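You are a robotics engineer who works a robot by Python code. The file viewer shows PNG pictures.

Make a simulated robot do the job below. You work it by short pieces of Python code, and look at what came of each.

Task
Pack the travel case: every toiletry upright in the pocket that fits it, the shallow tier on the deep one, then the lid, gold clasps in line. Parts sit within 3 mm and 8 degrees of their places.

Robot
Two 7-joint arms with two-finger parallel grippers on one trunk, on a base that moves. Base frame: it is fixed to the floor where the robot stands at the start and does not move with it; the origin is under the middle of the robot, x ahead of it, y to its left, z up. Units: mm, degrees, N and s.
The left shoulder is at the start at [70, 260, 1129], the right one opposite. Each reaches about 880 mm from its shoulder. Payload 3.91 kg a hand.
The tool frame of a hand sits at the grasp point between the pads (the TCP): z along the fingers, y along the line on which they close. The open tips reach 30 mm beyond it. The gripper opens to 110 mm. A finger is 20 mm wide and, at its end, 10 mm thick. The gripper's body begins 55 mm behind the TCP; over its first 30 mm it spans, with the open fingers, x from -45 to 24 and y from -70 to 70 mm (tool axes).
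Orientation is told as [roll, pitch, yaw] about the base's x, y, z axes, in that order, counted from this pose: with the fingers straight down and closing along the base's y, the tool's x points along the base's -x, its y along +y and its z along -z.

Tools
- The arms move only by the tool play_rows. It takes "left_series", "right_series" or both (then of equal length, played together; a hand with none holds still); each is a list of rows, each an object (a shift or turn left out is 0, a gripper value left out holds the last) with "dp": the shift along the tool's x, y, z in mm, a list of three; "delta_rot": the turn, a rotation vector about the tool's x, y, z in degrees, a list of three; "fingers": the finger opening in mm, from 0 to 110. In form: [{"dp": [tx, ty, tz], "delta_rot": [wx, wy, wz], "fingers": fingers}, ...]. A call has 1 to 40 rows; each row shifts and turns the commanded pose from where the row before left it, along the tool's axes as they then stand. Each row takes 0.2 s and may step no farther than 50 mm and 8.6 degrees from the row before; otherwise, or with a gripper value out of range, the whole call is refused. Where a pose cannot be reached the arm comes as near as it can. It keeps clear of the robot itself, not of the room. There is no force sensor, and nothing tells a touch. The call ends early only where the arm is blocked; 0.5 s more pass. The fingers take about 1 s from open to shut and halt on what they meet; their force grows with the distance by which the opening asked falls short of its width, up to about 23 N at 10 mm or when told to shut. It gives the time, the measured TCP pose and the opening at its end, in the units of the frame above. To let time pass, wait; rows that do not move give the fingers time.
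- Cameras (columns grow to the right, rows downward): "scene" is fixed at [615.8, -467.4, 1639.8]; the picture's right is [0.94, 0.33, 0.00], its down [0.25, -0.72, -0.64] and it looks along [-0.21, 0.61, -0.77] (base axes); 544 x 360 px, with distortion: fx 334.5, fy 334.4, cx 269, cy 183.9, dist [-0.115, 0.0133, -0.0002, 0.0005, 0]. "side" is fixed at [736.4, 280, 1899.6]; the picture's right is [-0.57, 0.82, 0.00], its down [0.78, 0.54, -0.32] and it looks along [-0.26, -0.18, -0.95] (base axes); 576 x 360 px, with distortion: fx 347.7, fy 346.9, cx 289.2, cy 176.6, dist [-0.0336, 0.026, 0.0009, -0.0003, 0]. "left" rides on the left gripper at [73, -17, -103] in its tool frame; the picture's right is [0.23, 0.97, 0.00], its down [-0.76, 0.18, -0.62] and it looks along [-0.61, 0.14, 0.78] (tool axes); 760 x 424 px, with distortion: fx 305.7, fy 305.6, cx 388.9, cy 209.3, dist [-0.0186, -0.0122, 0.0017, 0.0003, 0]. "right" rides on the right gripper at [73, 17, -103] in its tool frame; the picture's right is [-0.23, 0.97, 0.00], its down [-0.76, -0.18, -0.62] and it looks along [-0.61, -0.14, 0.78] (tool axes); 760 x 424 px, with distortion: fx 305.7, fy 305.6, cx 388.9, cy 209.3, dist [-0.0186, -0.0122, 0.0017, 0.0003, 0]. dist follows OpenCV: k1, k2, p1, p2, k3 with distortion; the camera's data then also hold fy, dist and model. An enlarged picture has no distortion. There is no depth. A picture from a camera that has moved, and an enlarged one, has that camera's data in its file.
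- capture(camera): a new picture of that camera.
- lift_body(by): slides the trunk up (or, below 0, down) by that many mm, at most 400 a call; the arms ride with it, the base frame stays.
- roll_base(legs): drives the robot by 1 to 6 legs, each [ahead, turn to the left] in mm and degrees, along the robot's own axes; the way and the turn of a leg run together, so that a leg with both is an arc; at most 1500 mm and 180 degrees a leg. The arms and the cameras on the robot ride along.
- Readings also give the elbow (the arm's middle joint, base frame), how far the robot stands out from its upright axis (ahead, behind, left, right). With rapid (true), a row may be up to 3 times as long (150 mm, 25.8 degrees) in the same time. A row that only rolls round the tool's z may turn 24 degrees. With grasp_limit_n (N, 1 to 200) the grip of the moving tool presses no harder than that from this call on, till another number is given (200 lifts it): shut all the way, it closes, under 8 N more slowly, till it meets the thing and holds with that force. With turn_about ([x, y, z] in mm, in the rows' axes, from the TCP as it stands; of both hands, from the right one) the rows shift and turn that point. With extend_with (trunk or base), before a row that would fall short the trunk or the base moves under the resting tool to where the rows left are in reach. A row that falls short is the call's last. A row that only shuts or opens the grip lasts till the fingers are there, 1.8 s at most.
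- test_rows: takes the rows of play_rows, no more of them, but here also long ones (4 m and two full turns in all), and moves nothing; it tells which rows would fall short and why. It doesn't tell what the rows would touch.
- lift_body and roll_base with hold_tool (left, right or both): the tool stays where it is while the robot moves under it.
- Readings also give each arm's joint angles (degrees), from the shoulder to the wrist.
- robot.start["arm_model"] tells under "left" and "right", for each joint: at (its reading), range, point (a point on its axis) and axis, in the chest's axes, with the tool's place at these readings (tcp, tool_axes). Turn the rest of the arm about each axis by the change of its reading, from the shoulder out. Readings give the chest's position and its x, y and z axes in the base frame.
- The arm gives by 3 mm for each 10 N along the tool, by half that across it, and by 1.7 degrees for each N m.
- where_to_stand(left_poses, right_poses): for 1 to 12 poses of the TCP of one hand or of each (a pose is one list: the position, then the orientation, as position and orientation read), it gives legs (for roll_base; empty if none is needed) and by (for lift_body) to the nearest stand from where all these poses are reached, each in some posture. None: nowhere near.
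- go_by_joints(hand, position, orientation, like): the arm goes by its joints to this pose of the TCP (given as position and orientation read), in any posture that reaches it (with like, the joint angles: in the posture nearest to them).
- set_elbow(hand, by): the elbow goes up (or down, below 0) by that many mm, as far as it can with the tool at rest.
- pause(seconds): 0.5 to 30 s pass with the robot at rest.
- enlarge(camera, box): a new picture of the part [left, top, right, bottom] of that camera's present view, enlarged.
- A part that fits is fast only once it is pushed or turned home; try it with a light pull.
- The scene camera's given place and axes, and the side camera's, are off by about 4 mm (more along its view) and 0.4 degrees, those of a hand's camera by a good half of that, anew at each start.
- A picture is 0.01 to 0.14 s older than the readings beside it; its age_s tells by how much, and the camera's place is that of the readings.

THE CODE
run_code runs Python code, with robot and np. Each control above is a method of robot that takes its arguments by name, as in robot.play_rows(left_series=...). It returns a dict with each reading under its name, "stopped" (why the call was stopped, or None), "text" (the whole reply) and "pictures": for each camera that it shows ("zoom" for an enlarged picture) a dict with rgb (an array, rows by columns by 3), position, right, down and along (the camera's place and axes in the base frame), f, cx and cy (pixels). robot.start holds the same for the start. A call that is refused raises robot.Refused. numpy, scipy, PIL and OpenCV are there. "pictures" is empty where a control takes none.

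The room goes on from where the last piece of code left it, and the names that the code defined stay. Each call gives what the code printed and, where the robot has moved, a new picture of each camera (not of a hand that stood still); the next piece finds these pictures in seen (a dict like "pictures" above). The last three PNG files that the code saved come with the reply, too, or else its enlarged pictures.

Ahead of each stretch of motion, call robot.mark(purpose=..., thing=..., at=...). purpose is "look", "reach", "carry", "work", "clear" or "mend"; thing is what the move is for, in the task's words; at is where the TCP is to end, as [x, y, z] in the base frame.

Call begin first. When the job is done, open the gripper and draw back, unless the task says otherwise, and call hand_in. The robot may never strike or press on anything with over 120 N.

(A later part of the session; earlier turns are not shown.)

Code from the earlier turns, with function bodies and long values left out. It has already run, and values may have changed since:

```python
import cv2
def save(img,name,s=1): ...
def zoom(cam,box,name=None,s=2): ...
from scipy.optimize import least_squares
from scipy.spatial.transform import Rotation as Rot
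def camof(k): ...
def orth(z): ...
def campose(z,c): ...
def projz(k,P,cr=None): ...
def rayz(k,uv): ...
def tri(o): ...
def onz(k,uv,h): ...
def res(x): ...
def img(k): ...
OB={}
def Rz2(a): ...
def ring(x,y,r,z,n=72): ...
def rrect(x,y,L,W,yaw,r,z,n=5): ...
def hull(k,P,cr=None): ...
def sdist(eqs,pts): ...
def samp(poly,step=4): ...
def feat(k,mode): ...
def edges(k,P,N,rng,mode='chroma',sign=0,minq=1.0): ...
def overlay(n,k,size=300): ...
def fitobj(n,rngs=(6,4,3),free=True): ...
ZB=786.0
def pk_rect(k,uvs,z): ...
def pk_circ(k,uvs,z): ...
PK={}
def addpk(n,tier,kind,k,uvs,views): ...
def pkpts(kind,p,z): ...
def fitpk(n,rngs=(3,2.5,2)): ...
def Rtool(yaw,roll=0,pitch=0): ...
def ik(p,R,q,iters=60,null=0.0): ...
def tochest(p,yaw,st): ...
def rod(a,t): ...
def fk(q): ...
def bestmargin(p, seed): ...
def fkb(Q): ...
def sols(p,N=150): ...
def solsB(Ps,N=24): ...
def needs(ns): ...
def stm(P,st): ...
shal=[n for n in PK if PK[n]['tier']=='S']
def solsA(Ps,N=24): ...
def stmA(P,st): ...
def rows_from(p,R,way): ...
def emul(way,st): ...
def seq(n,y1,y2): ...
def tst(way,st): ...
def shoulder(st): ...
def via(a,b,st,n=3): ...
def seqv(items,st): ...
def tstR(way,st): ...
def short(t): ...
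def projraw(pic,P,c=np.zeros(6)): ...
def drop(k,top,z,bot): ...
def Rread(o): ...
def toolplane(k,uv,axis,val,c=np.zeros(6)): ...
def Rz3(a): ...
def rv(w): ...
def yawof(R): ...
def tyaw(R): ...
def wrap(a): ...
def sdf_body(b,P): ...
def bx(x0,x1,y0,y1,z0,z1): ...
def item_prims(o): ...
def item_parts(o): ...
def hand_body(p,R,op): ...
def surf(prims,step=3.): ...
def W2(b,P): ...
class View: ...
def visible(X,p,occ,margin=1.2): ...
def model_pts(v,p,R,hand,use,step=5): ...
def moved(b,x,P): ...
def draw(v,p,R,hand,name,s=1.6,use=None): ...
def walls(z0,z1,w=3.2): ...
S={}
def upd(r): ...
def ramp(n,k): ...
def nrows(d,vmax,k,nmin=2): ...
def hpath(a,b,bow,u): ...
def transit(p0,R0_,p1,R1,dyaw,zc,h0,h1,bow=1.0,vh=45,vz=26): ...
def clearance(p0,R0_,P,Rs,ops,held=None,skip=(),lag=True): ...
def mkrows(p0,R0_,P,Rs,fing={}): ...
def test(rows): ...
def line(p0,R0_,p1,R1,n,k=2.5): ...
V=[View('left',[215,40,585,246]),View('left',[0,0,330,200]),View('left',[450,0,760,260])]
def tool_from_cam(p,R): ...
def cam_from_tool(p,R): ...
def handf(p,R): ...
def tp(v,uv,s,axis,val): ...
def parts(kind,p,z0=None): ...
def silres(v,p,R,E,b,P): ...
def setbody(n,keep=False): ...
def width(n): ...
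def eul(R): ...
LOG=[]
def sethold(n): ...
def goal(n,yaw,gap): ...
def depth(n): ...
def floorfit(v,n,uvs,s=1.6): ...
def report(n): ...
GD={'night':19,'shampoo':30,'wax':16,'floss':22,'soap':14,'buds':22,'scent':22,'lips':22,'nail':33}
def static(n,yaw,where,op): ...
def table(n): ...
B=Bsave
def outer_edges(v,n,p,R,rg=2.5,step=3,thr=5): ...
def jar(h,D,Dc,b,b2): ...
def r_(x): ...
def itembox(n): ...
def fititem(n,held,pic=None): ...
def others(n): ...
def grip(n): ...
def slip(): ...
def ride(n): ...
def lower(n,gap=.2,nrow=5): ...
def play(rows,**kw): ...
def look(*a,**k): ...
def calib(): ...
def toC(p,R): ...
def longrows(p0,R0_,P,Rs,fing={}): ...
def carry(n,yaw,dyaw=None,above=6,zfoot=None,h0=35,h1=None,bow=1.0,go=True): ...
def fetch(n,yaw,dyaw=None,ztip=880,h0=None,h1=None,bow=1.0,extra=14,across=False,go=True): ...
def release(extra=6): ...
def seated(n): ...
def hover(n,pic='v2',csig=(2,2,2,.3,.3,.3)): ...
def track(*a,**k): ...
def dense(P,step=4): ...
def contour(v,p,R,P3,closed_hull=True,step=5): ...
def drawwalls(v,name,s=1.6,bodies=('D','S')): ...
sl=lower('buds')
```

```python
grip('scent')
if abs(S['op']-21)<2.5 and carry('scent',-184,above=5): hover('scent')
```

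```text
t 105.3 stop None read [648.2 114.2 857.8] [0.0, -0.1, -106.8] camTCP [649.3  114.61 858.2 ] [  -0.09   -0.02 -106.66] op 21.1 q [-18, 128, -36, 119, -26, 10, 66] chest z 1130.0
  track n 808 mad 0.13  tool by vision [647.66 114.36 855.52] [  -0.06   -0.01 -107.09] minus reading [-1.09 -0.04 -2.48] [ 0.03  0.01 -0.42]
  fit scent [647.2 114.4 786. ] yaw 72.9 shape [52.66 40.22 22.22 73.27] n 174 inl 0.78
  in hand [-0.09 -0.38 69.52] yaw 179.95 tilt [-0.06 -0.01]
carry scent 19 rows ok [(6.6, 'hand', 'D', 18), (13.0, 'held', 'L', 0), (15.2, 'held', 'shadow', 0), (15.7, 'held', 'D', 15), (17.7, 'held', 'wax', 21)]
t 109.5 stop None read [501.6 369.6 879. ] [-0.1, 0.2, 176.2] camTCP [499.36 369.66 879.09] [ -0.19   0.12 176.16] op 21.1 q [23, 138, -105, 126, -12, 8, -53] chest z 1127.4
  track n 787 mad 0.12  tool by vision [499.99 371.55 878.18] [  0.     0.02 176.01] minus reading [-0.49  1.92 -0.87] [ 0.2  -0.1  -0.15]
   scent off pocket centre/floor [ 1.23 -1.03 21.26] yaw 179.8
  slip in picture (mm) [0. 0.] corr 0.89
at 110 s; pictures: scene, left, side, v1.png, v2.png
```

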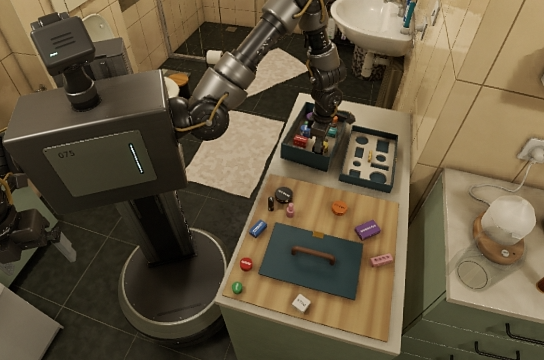

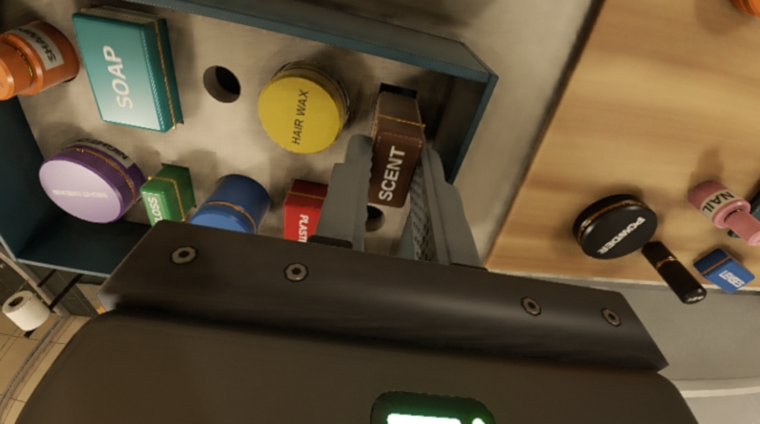

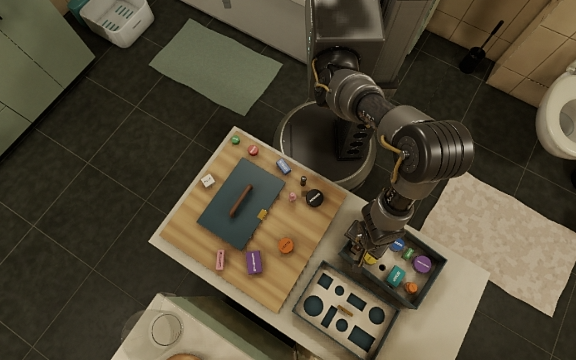

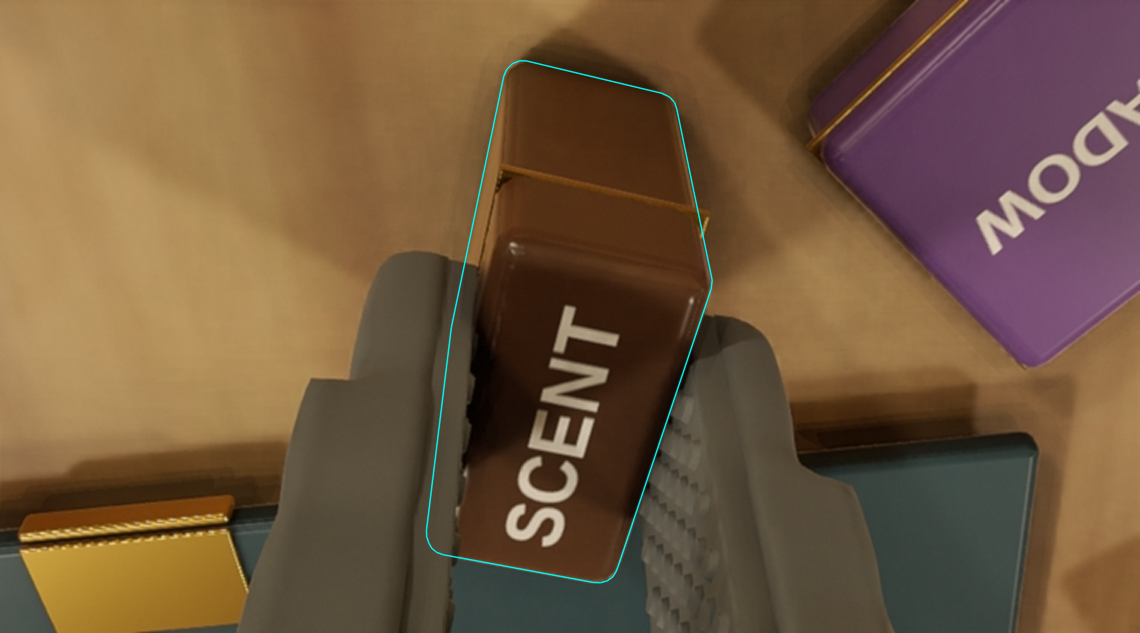

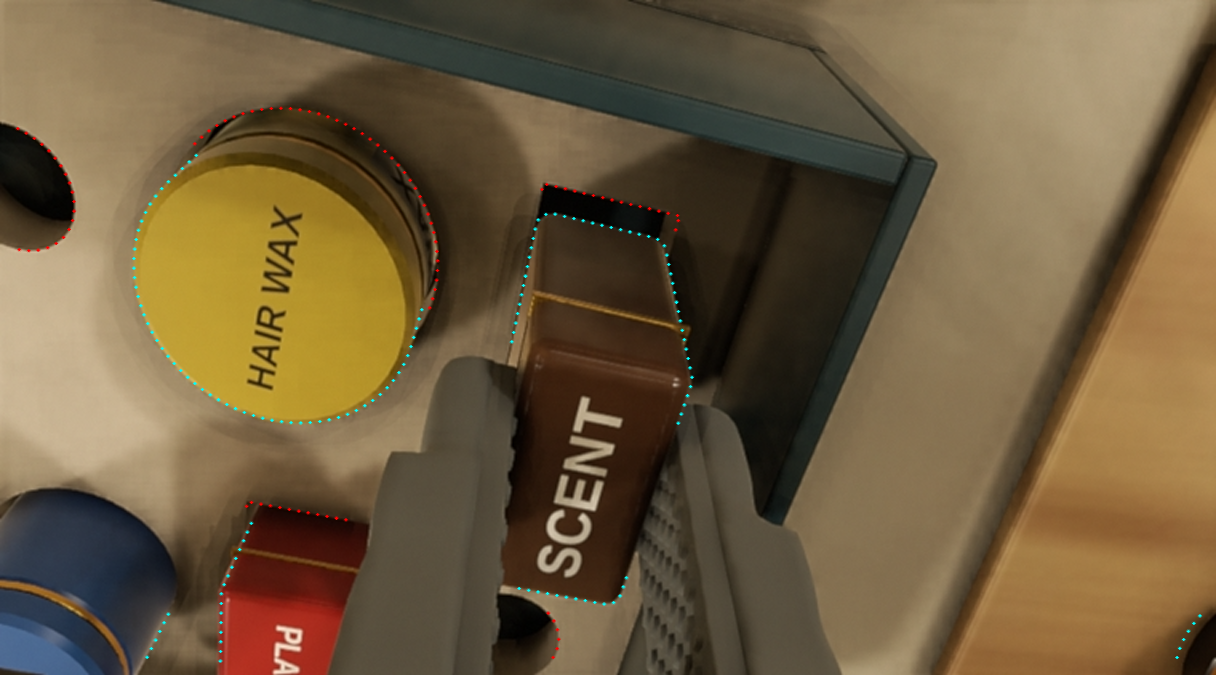

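```python
sl=lower('scent')
for n in shal: GD[n]=OB[n]['p'][2]-9.6
if sl<.6 and seated('scent'):
    release(5); fetch('buffer',-147)
```

```text
correction [  1.19  -1.18 -21.07] [0.06 0.02 0.24]
t 110.9 stop None read [502.8 367.6 858.9] [-0.1, 0.0, 176.6] camTCP [504.01 368.41 858.  ] [ -0.05   0.15 176.7 ] op 21.1 q [24, 134, -106, 125, -12, 6, -52] chest z 1127.5
  track n 612 mad 0.10  tool by vision [501.86 369.43 857.7 ] [ -0.11  -0.02 176.42] minus reading [-1.55  1.42 -0.75] [-0.06 -0.17 -0.28]
   scent off pocket centre/floor [-0.72  0.82  0.78] yaw -179.8
  slip in picture (mm) [0. 0.] corr 0.89
t 111.9 stop None read [504.1 367.8 856.3] [-0.1, 0.1, 176.6] camTCP [505.01 368.48 857.16] [ -0.13   0.08 176.77] op 26.1 q [24, 134, -106, 125, -12, 6, -52] chest z 1127.4
  slip in picture (mm) [-0.47  0.62] corr 0.86
fetch buffer 20 rows ok [(1.4, 'hand', 'scent', 0), (1.5, 'hand', 'D', 0), (6.9, 'hand', 'buffer', 18), (8.2, 'hand', 'wax', 0)]
t 116.3 stop None read [775.5  43.6 828. ] [-0.1, 0.0, -146.3] camTCP [774.11  44.45 828.09] [  -0.14    0.13 -146.24] op 34.9 q [-47, 124, -6, 87, -33, 25, 22] chest z 1128.5
  track n 366 mad 0.13  tool by vision [773.2   44.32 827.72] [   0.45    0.1  -146.55] minus reading [-1.61  0.3  -0.32] [ 0.59 -0.03 -0.31]
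  fit buffer [771.94  45.29 786.  ] yaw 33.2 shape [21.71 61.84 21.84 33.37] n 311 inl 0.76
  item in tool [-0.6  -1.82 41.71] want z 39.6
at 116 s; pictures: scene, left, side, v3.png, v0.png
```

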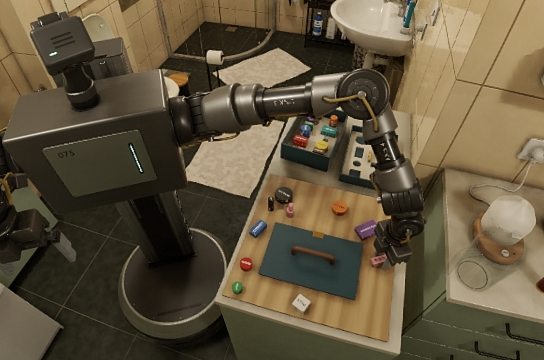

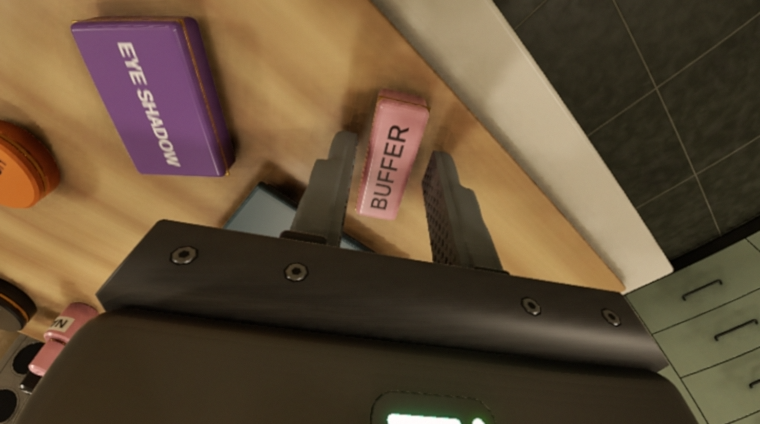

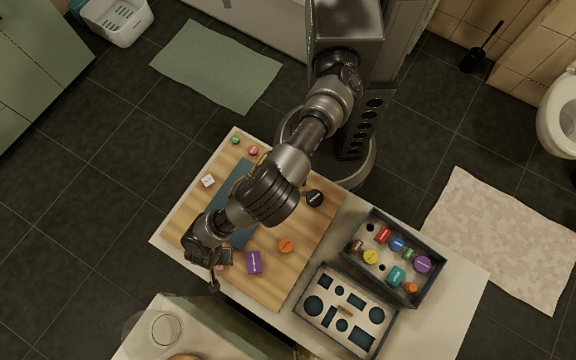

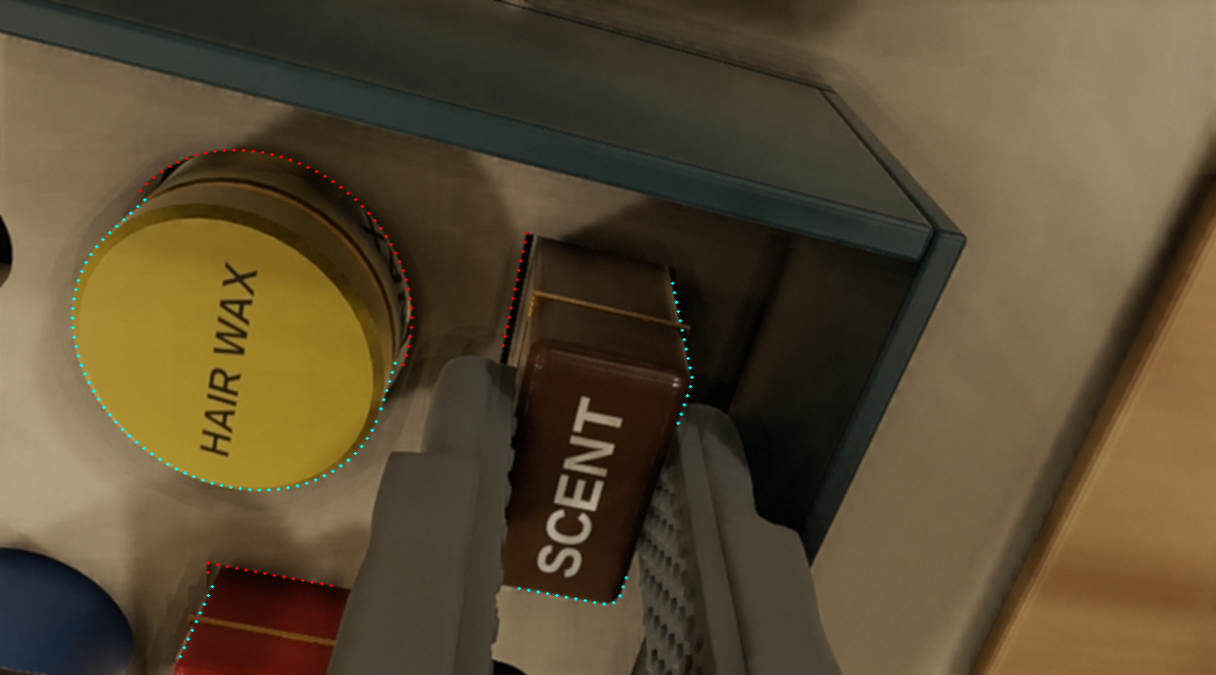

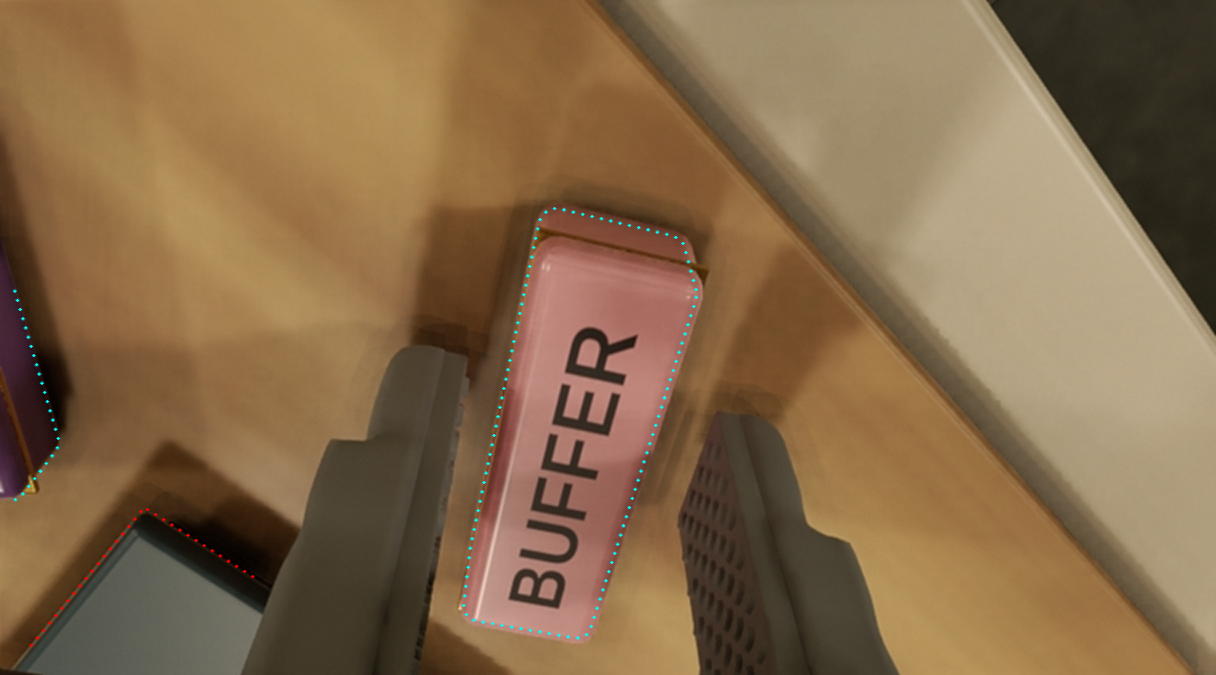

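```python
Rr=np.array([l[1] for l in LOG[:-1]]); Rv_=np.array([l[3] for l in LOG[:-1]])
def r_(x): return Rot.from_matrix(rv(x[:3])@Rr@rv(np.r_[x[3:5],0])@Rv_.transpose(0,2,1)).as_rotvec(degrees=True).ravel()
s=least_squares(r_,np.zeros(5),loss='soft_l1',f_scale=.1); print(s.x,s.fun.reshape(-1,3).std(0)); OA,OE=rv(s.x[:3]),rv(np.r_[s.x[3:5],0])
Pm=np.array([l[0] for l in LOG[:-1]]); dV=np.array([l[2]-l[0] for l in LOG[:-1]]); X_=np.c_[np.ones(len(Pm)),(Pm[:,:2]-[550,250])/300]
co=np.linalg.lstsq(X_,dV,rcond=None)[0]; print(co,(dV-X_@co).std(0))
def readpose():
    pm=(S['p']+S['pc'])/2; Rm=Rot.from_matrix(np.array([S['R'],S['Rc']])).mean().as_matrix()
    return pm+np.r_[1,(pm[:2]-[550,250])/300]@co,OA@Rm@OE
_look2=look
def look(*a,guess=None,csig=(1.5,1.5,1.5,.25,.25,.25),**k):
    pr,Rr_=readpose(); p=pr if guess is None else guess[0].copy()
    if guess is not None and csig[2]>1.2: p[2]=(p[2]+pr[2])/2; csig=(csig[0],csig[1],.8,0,0,0)
    _look2(*a,guess=(p,Rr_),csig=(*csig[:3],.07,.07,.1),**k)
OB['buffer']['p'][2:5]=[20.4,61.5,21.5]; setbody('buffer',keep=True)
look(use=others('buffer'),guess=S['goal'],csig=(2,2,1.5,.3,.3,.3),rngs=(3,1.5,.8,.6)); fititem('buffer',False,'v1'); print((B['buffer']['t']-S['pt'])@S['Rt'])
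```

```text
[-0.04  0.08 -0.2  -0.05 -0.01] [0.15 0.14 0.12]
[[-1.49  1.06 -1.  ]
 [-1.17 -1.26 -0.87]
 [ 0.79  0.12  0.66]] [0.6  0.65 0.6 ]
  track n 342 mad 0.11  tool by vision [772.03  44.49 825.4 ] [   0.02    0.   -146.58] minus reading [-2.78  0.47 -2.64] [ 0.17 -0.13 -0.34]
  fit buffer [771.13  46.11 786.  ] yaw 33.3 shape [20.4  61.7  21.7  33.37] n 303 inl 0.76
[ 0.14 -1.86 39.4 ]
at 116 s; pictures: v1.png
```

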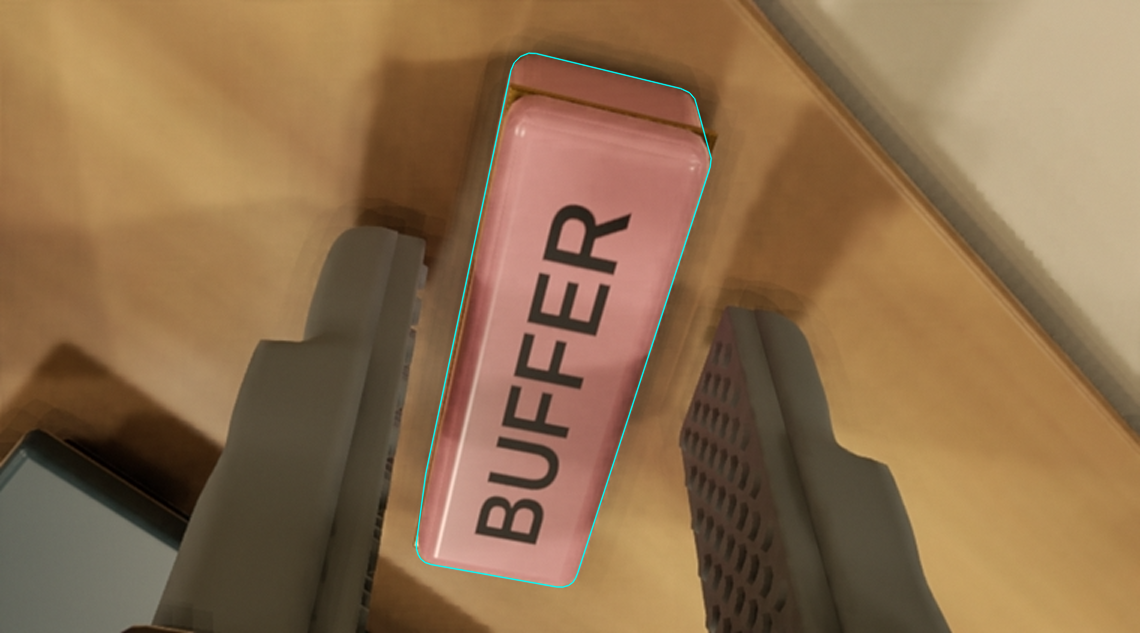

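```python
def grip(n):
    h=OB[n]['p'][2]; sh=PK[n]['tier']=='S'; want=39.8 if sh else h-GD[n]+30; e=(B[n]['t']-S['pt'])@S['Rt']-[0,0,want]; rows=[]; p1=S['pt']; R1=S['Rt']
    dy=(wrap(yawof(B[n]['R'])-tyaw(S['Rt']))+45)%90-45 if OB[n]['kind']=='box' else 0
    if abs(e[1])>(2.3 if sh else 1.3) or abs(e[0])>2.5 or abs(dy)>1.5 or abs(e[2])>(1.1 if sh else 1.8):
        p1=S['pt']+S['Rt']@e; R1=Rz3(dy)@S['Rt']; rows=mkrows(S['pt'],S['Rt'],[p1],[R1]); print('  corrected by',e,dy)
    play(rows+[{'fingers':0}])
    look(use=others(n),guess=(p1,R1),csig=(.6,.6,.35 if not rows else .6,.15,.15,.15),rngs=(2,1.2,.8,.6))
    b=B[n]; q=(b['t']-S['pt'])@S['Rt']; b['t']=b['t']-S['Rt'][:,1]*(q[1]+.25); b['t'][2]=ZB
    if OB[n]['kind']=='box': b['R']=Rz3(-((wrap(yawof(b['R'])-tyaw(S['Rt']))+45)%90-45))@b['R']
    fititem(n,True,'v1'); sethold(n)
    v=S['iview']; b=B[n]; top=W2(b,b['parts'][-1][b['parts'][-1][:,2]>OB[n]['p'][2]-.05]); q=v.proj(top,S['cp'],S['cR'])
    m=np.zeros(v.rgb.shape[:2],np.uint8); c=q.mean(0); cv2.fillConvexPoly(m,cv2.convexHull((c+(q-c)*.85).astype(np.int32)),1); S['imask']=m; S['ik']=v.f/((top.mean(0)-S['cp'])@S['cR'])[2]
grip('buffer')
if abs(S['op']-21)<2.5 and carry('buffer',-179,above=5,zfoot=846): hover('buffer')
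```

```text
t 117.1 stop None read [775.8  43.6 827.7] [0.0, 0.0, -146.1] camTCP [774.48  44.45 827.7 ] [  -0.16    0.12 -146.23] op 21.1 q [-47, 124, -6, 87, -33, 25, 22] chest z 1128.5
  track n 352 mad 0.09  tool by vision [772.54  44.43 825.28] [   0.04    0.   -146.42] minus reading [-2.6   0.41 -2.42] [ 0.2  -0.12 -0.19]
  fit buffer [771.84  44.35 786.  ] yaw 33.4 shape [20.07 62.09 22.09 33.37] n 175 inl 0.76
  in hand [-0.63 -0.35 39.28] yaw 179.83 tilt [0.04 0.  ]
carry buffer 18 rows ok [(5.4, 'held', 'S', 20)]
t 121.2 stop None read [720.4 411.4 840.7] [0.0, 0.2, -178.1] camTCP [720.97 411.91 839.97] [  -0.09    0.32 -178.13] op 21.1 q [5, 115, -86, 79, -10, 36, -38] chest z 1128.6
  track n 799 mad 0.09  tool by vision [719.05 412.51 839.73] [   0.03    0.24 -178.33] minus reading [-1.63  0.85 -0.61] [ 0.11 -0.08 -0.2 ]
   buffer off pocket centre/floor [-0.2   0.46 12.14] yaw 0.2
  slip in picture (mm) [0. 0.] corr 0.87
at 121 s; pictures: scene, left, side, v1.png, v2.png
```

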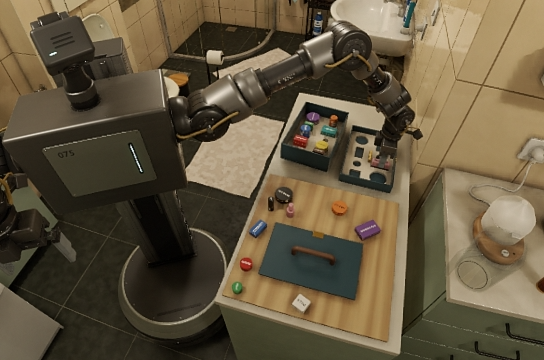

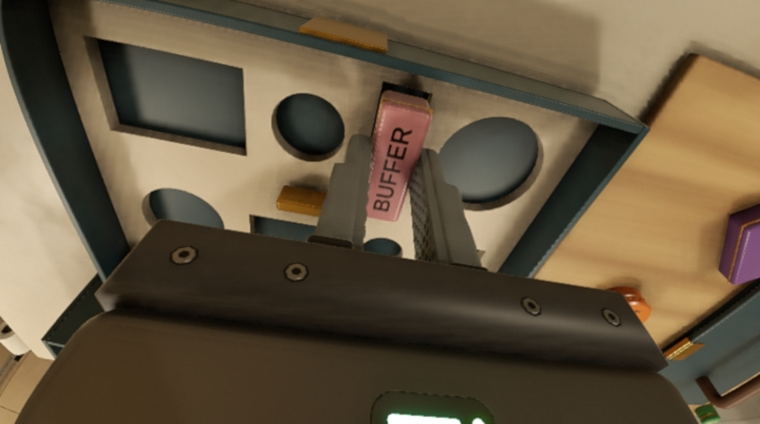

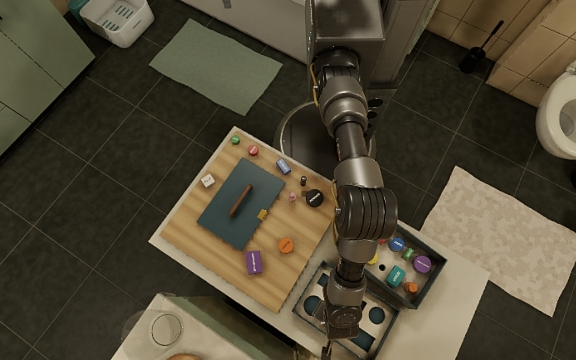

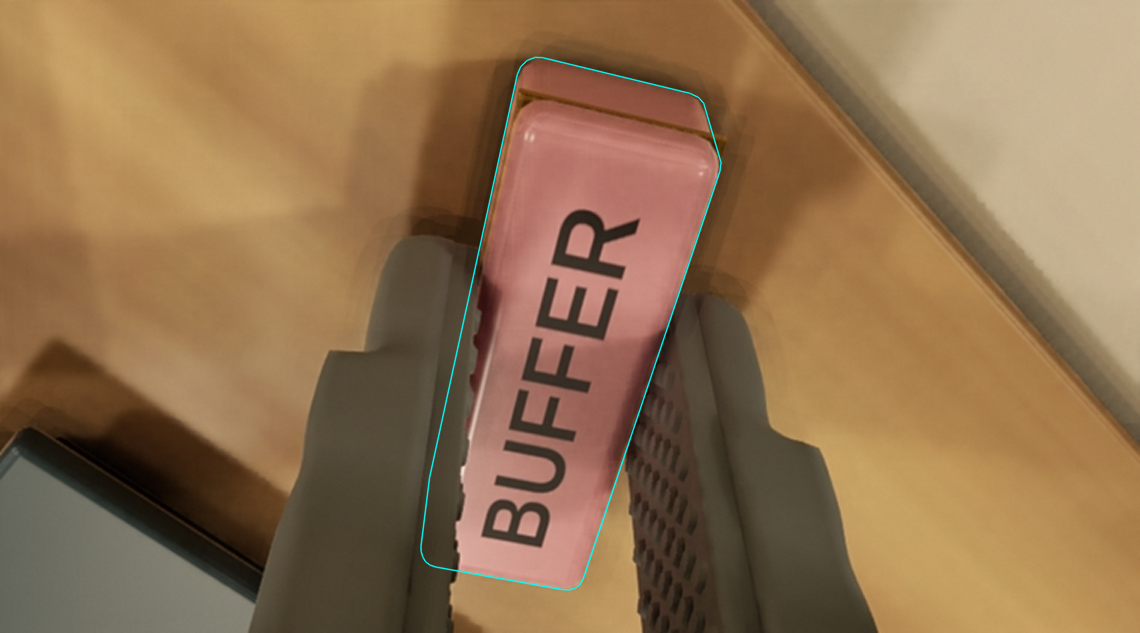

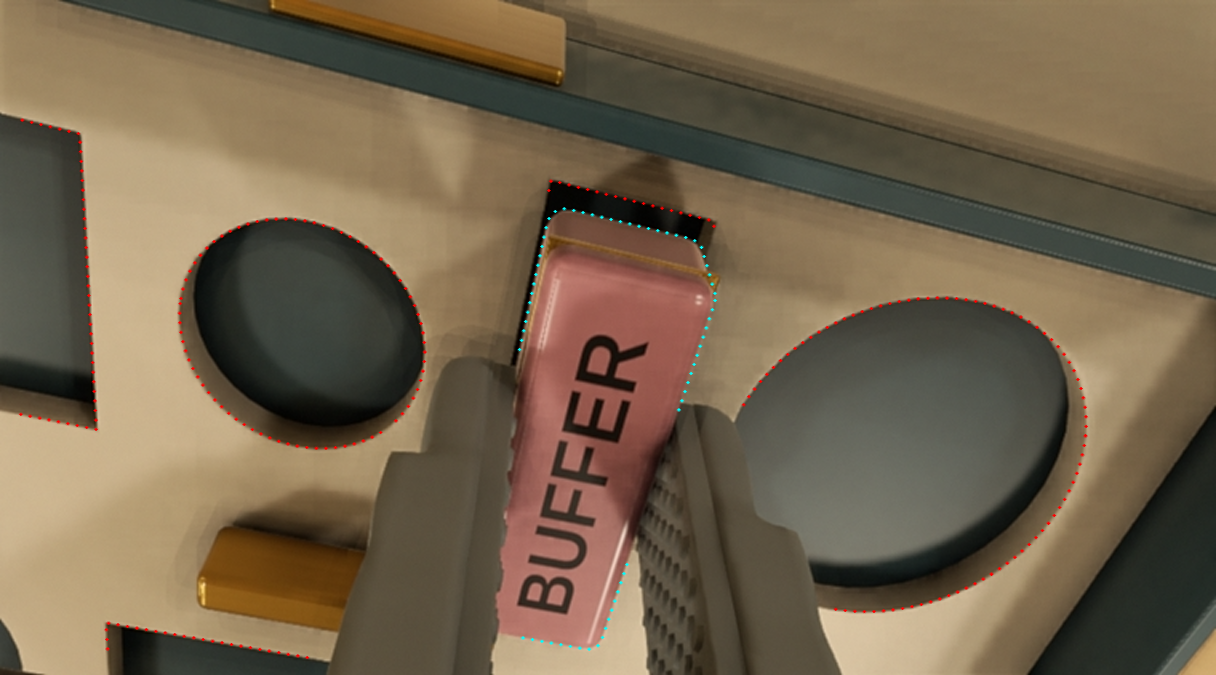

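```python
f1=floorfit(V[0],'balm',[(195,300),(240,392),(330,426)]); f2=floorfit(V[0],'shadow',[(10,388),(90,402)]); f3=floorfit(V[0],'powder',[(870,586),(1000,525),(1068,400)]); print(f1,f2,f3)
B['S']['floor']=float(np.clip(np.mean([f1[0][0],f2[0][0],f3[0][0]])+.3,7.6,9)); print(B['S']['floor'])
sl=lower('buffer',nrow=4)
if sl<.6 and seated('buffer'):
    release(); fetch('shadow',-137,ztip=852)
```

```text
(array([8.56]), array([-0.82,  0.39,  0.16])) (array([8.71]), array([ 0.69, -0.7 ])) (array([7.81]), array([ 1.47, -2.18,  1.3 ]))
8.657946316947648
  correction [  0.38  -0.44 -11.58] [-0.02  0.24 -0.24]
t 122.4 stop None read [720.5 410.9 828.9] [0.1, 0.2, -178.7] camTCP [721.63 410.32 829.95] [   0.04    0.29 -178.65] op 21.1 q [4, 114, -86, 78, -10, 35, -39] chest z 1128.6
  track n 674 mad 0.09  tool by vision [719.94 411.69 828.82] [   0.08    0.2  -178.82] minus reading [-1.12  1.08 -0.61] [ 0.04 -0.08 -0.17]
   buffer off pocket centre/floor [ 0.65 -0.41  0.87] yaw -0.2
  slip in picture (mm) [0. 0.] corr 0.88
t 123.2 stop None read [720.3 411.  828.7] [0.1, 0.2, -178.7] camTCP [721.52 410.32 829.76] [   0.04    0.28 -178.65] op 27.2 q [4, 114, -86, 78, -10, 35, -39] chest z 1128.6
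  slip in picture (mm) [0. 0.] corr 0.80
fetch shadow 16 rows ok [(2.1, 'hand', 'buffer', 1), (6.9, 'hand', 'shadow', 15)]
t 126.8 stop None read [719.1 132.8 828.4] [0.1, 0.1, -136.2] camTCP [719.05 133.37 827.44] [   0.04    0.06 -136.25] op 57.0 q [-20, 115, -26, 101, -40, 15, 24] chest z 1129.0
  track n 124 mad 0.13  tool by vision [717.88 133.88 826.04] [   0.1    -0.02 -136.43] minus reading [-1.2   0.79 -1.87] [ 0.06 -0.08 -0.18]
  fit shadow [718.14 135.44 786.  ] yaw 43.6 shape [17.61 67.57 43.57 43.42] n 361 inl 0.81
  item in tool [ 1.28 -1.02 40.04] want z 39.6
at 127 s; pictures: scene, left, side, v3.png, v0.png
```

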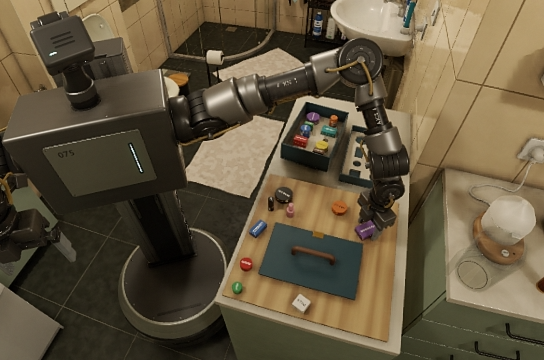

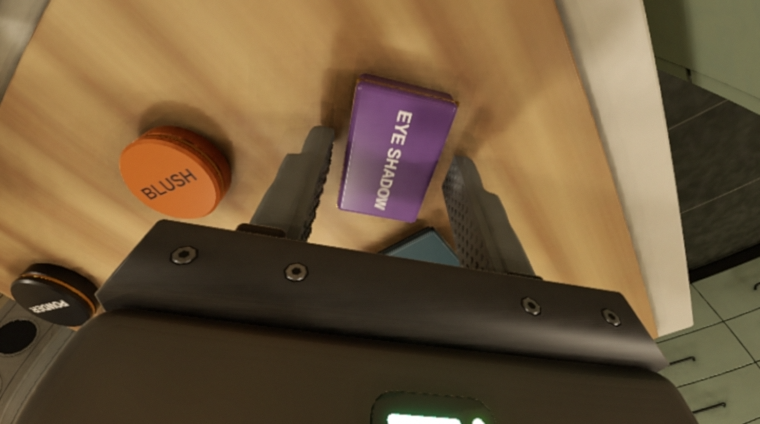

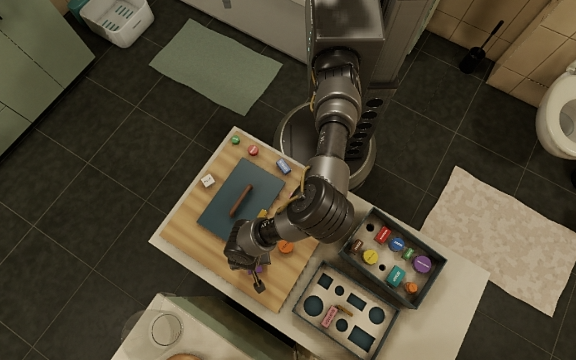

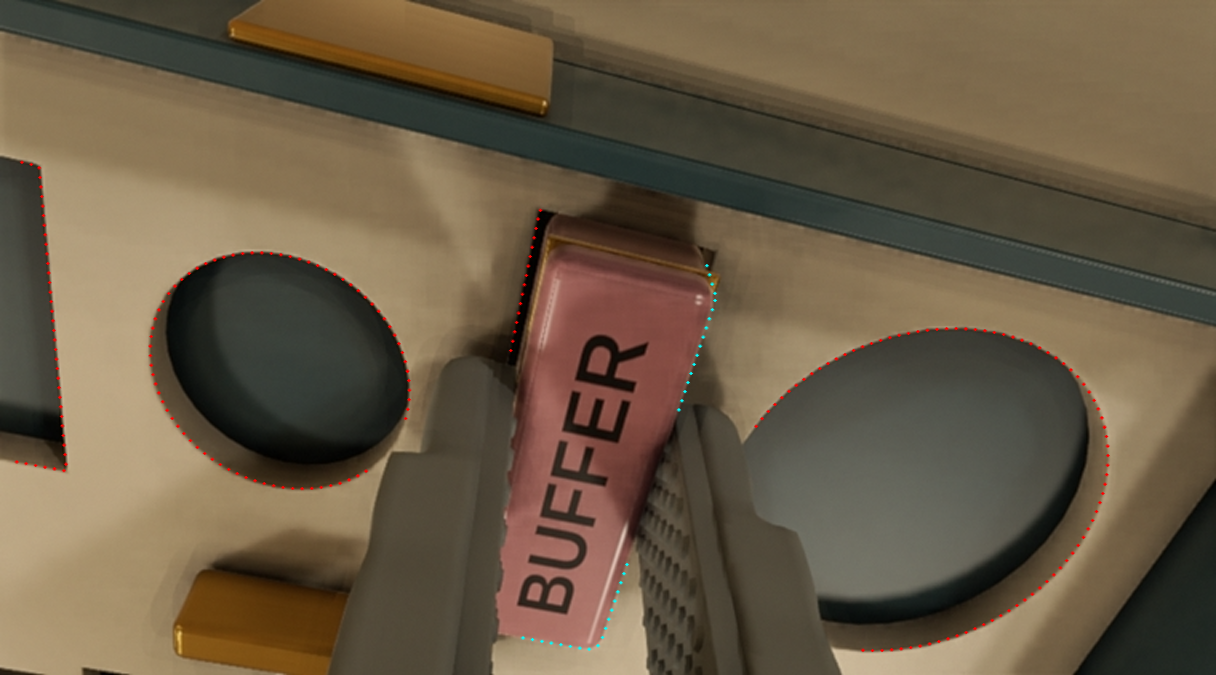

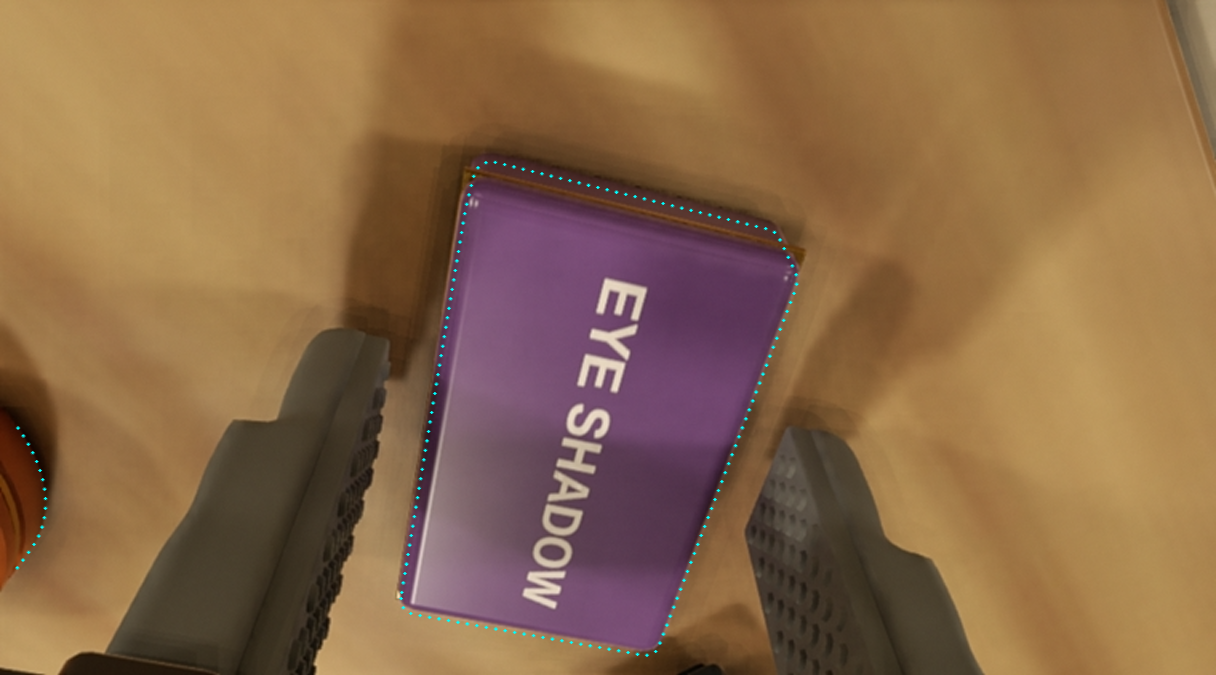

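```python
BIAS=np.array([-.35,.4,0])
def lower(n,gap=.0,nrow=5):
    p1,R1=goal(n,tyaw(S['Rt']),gap); p0,R0_=S['pt'],S['Rt']; pg=p1.copy(); p1=p1+BIAS
    print('  correction',pg-p0,Rot.from_matrix(R1@R0_.T).as_rotvec(degrees=True))
    lat=np.linalg.norm((p1-p0)[:2]); free=max(p0[2]-p1[2]+gap-depth(n),0)
    ra=Rot.from_matrix(R1@R0_.T).as_rotvec(); tot=p0[2]-p1[2]
    zs=[min(1.0,free*.2),min(3,free*.6)]; us=[.9,1.]
    if lat>1.0: zs=[.4,min(1.5,free*.25),min(3.5,free*.6)]; us=[.7,1,1]
    k=nrow-2; zs+=list(zs[-1]+(tot-zs[-1])*np.sin(np.pi/2*np.arange(1,k+1)/k)**1.3); us+=[1]*k
    P=[np.r_[p0[:2]+(p1-p0)[:2]*u,p0[2]-z] for z,u in zip(zs,us)]; Rs=[Rot.from_rotvec(ra*u).as_matrix()@R0_ for u in us]
    play(mkrows(p0,R0_,P,Rs)); B[n]['in']=PK[n]['tier']; S['goal']=(pg,R1)
    sl=hover(n,'v3',(1,1,1,.2,.2,.2)); print('  drift',S['pt']-p1); return sl
grip('shadow')
if abs(S['op']-43)<2.5 and carry('shadow',-89,above=5,zfoot=846): hover('shadow')
```

```text
t 128.1 stop None read [720.  133.2 828.7] [0.0, 0.0, -136.4] camTCP [719.36 132.66 828.45] [   0.1     0.14 -136.23] op 42.8 q [-20, 116, -27, 101, -39, 15, 25] chest z 1128.6
  track n 121 mad 0.14  tool by vision [717.86 133.56 826.29] [   0.09   -0.05 -136.52] minus reading [-1.82  0.63 -2.28] [-0.01 -0.19 -0.3 ]
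  fit shadow [718.77 134.85 786.  ] yaw 43.4 shape [16.74 68.09 44.09 43.42] n 261 inl 0.88
  in hand [ 1.58 -0.38 40.29] yaw 179.88 tilt [ 0.09 -0.05]
carry shadow 18 rows ok [(12.2, 'hand', 'S', 18), (13.6, 'held', 'L', 0), (15.1, 'held', 'S', 20)]
t 132.0 stop None read [718.4 521.3 842.5] [-0.1, -0.3, -88.8] camTCP [718.37 520.73 841.43] [ -0.13  -0.13 -88.83] op 42.8 q [35, 108, -108, 52, -27, 50, 28] chest z 1128.6
  track n 669 mad 0.09  tool by vision [718.56 522.02 841.89] [ -0.14  -0.27 -89.04] minus reading [ 0.17  1.   -0.07] [-0.01 -0.14 -0.21]
   shadow off pocket centre/floor [ 1.69  0.77 12.94] yaw 89.6
  slip in picture (mm) [0. 0.] corr 0.78
at 132 s; pictures: scene, left, side, v1.png, v2.png
```

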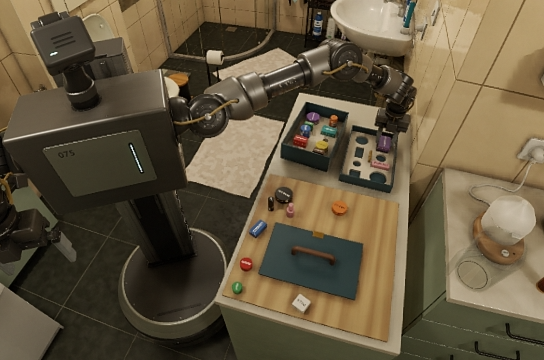

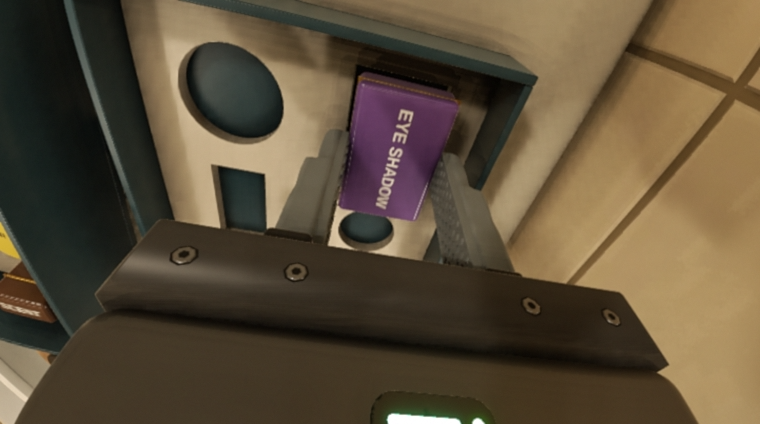

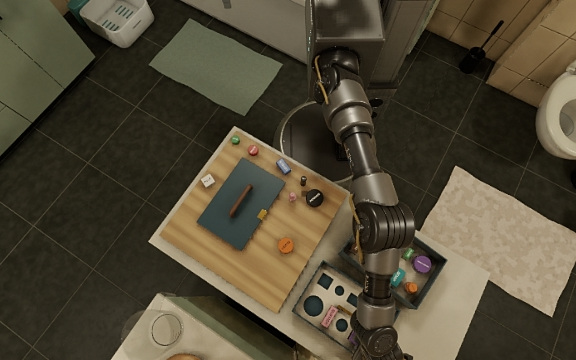

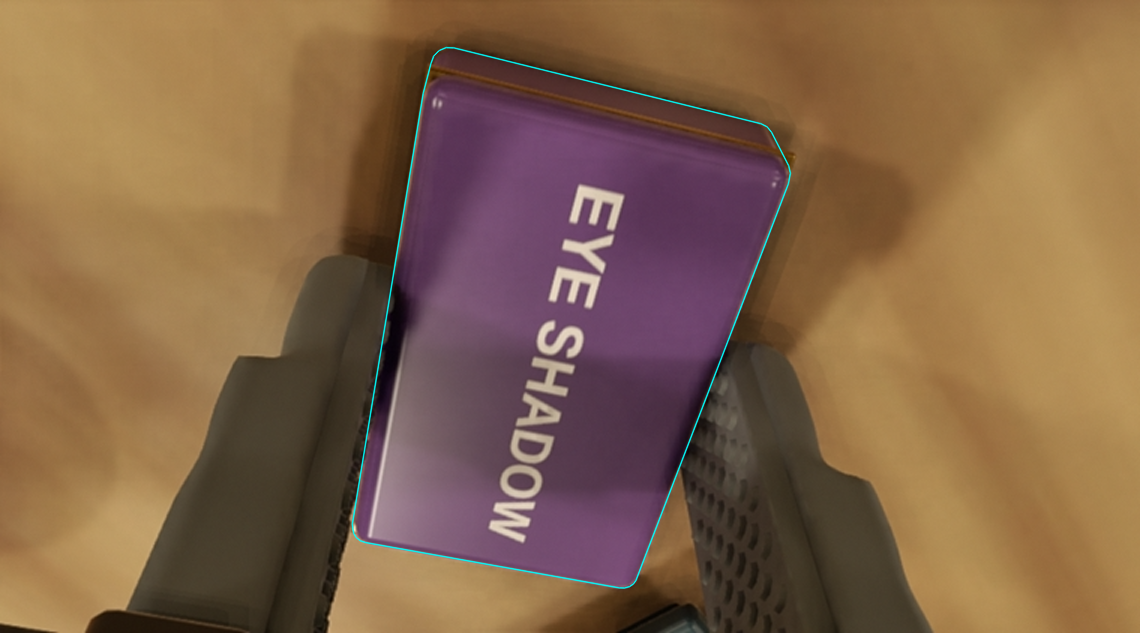

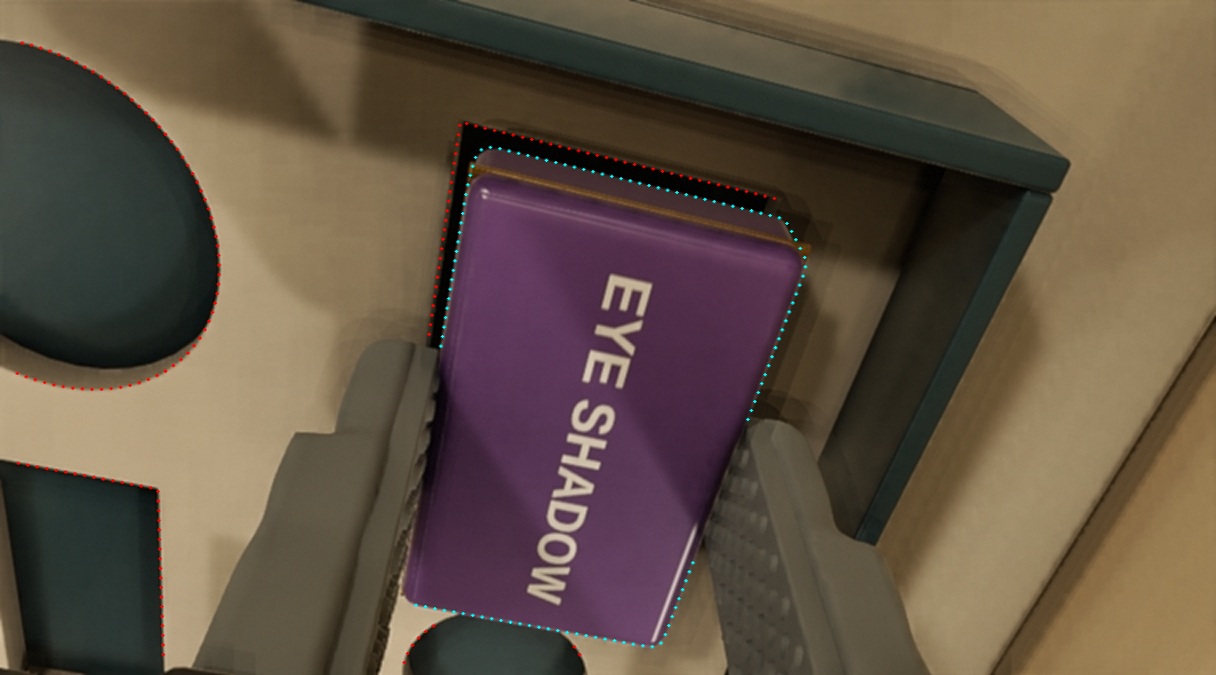

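```python
sl=lower('shadow',nrow=4)
if sl<.6 and seated('shadow'):
    release(); fetch('blush',-134,ztip=850)
```

```text
correction [ -1.82  -0.96 -12.94] [ 0.22 -0.22  0.41]
t 133.4 stop None read [715.2 519.9 831.8] [0.4, 0.1, -88.4] camTCP [714.91 519.77 830.31] [  0.45   0.18 -88.33] op 42.8 q [38, 108, -111, 54, -26, 47, 29] chest z 1128.6
  track n 463 mad 0.06  tool by vision [715.6  521.27 829.59] [  0.39   0.08 -88.63] minus reading [ 0.54  1.44 -1.46] [-0.06 -0.1  -0.3 ]
   shadow off pocket centre/floor [-0.92  0.33  0.64] yaw 90.0
  slip in picture (mm) [0. 0.] corr 0.87
  drift [-0.79 -0.19  0.64]
t 134.2 stop None read [714.7 520.7 830.5] [0.3, 0.1, -88.1] camTCP [716.05 520.88 830.24] [  0.37   0.21 -88.19] op 48.9 q [38, 108, -111, 54, -26, 47, 29] chest z 1128.6
  slip in picture (mm) [0.4  0.79] corr 0.86
fetch blush 17 rows ok [(2.1, 'hand', 'shadow', 0), (7.0, 'hand', 'blush', 19), (7.2, 'hand', 'S', 0)]
t 137.9 stop None read [619.8 185.3 826.8] [0.2, 0.1, -133.5] camTCP [619.47 185.41 825.84] [   0.24    0.1  -133.55] op 62.1 q [9, 116, -57, 121, -38, 2, 27] chest z 1128.6
  track n 36 mad 0.07  tool by vision [616.92 185.17 825.55] [   0.24   -0.01 -133.75] minus reading [-2.72 -0.19 -0.77] [ 0.   -0.11 -0.21]
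  fit blush [618.23 185.22 786.  ] yaw 0.1 shape [17.25 48.64] n 356 inl 0.96
  item in tool [ 0.95  0.74 39.55] want z 39.6
at 138 s; pictures: scene, left, side, v3.png, v0.png
```

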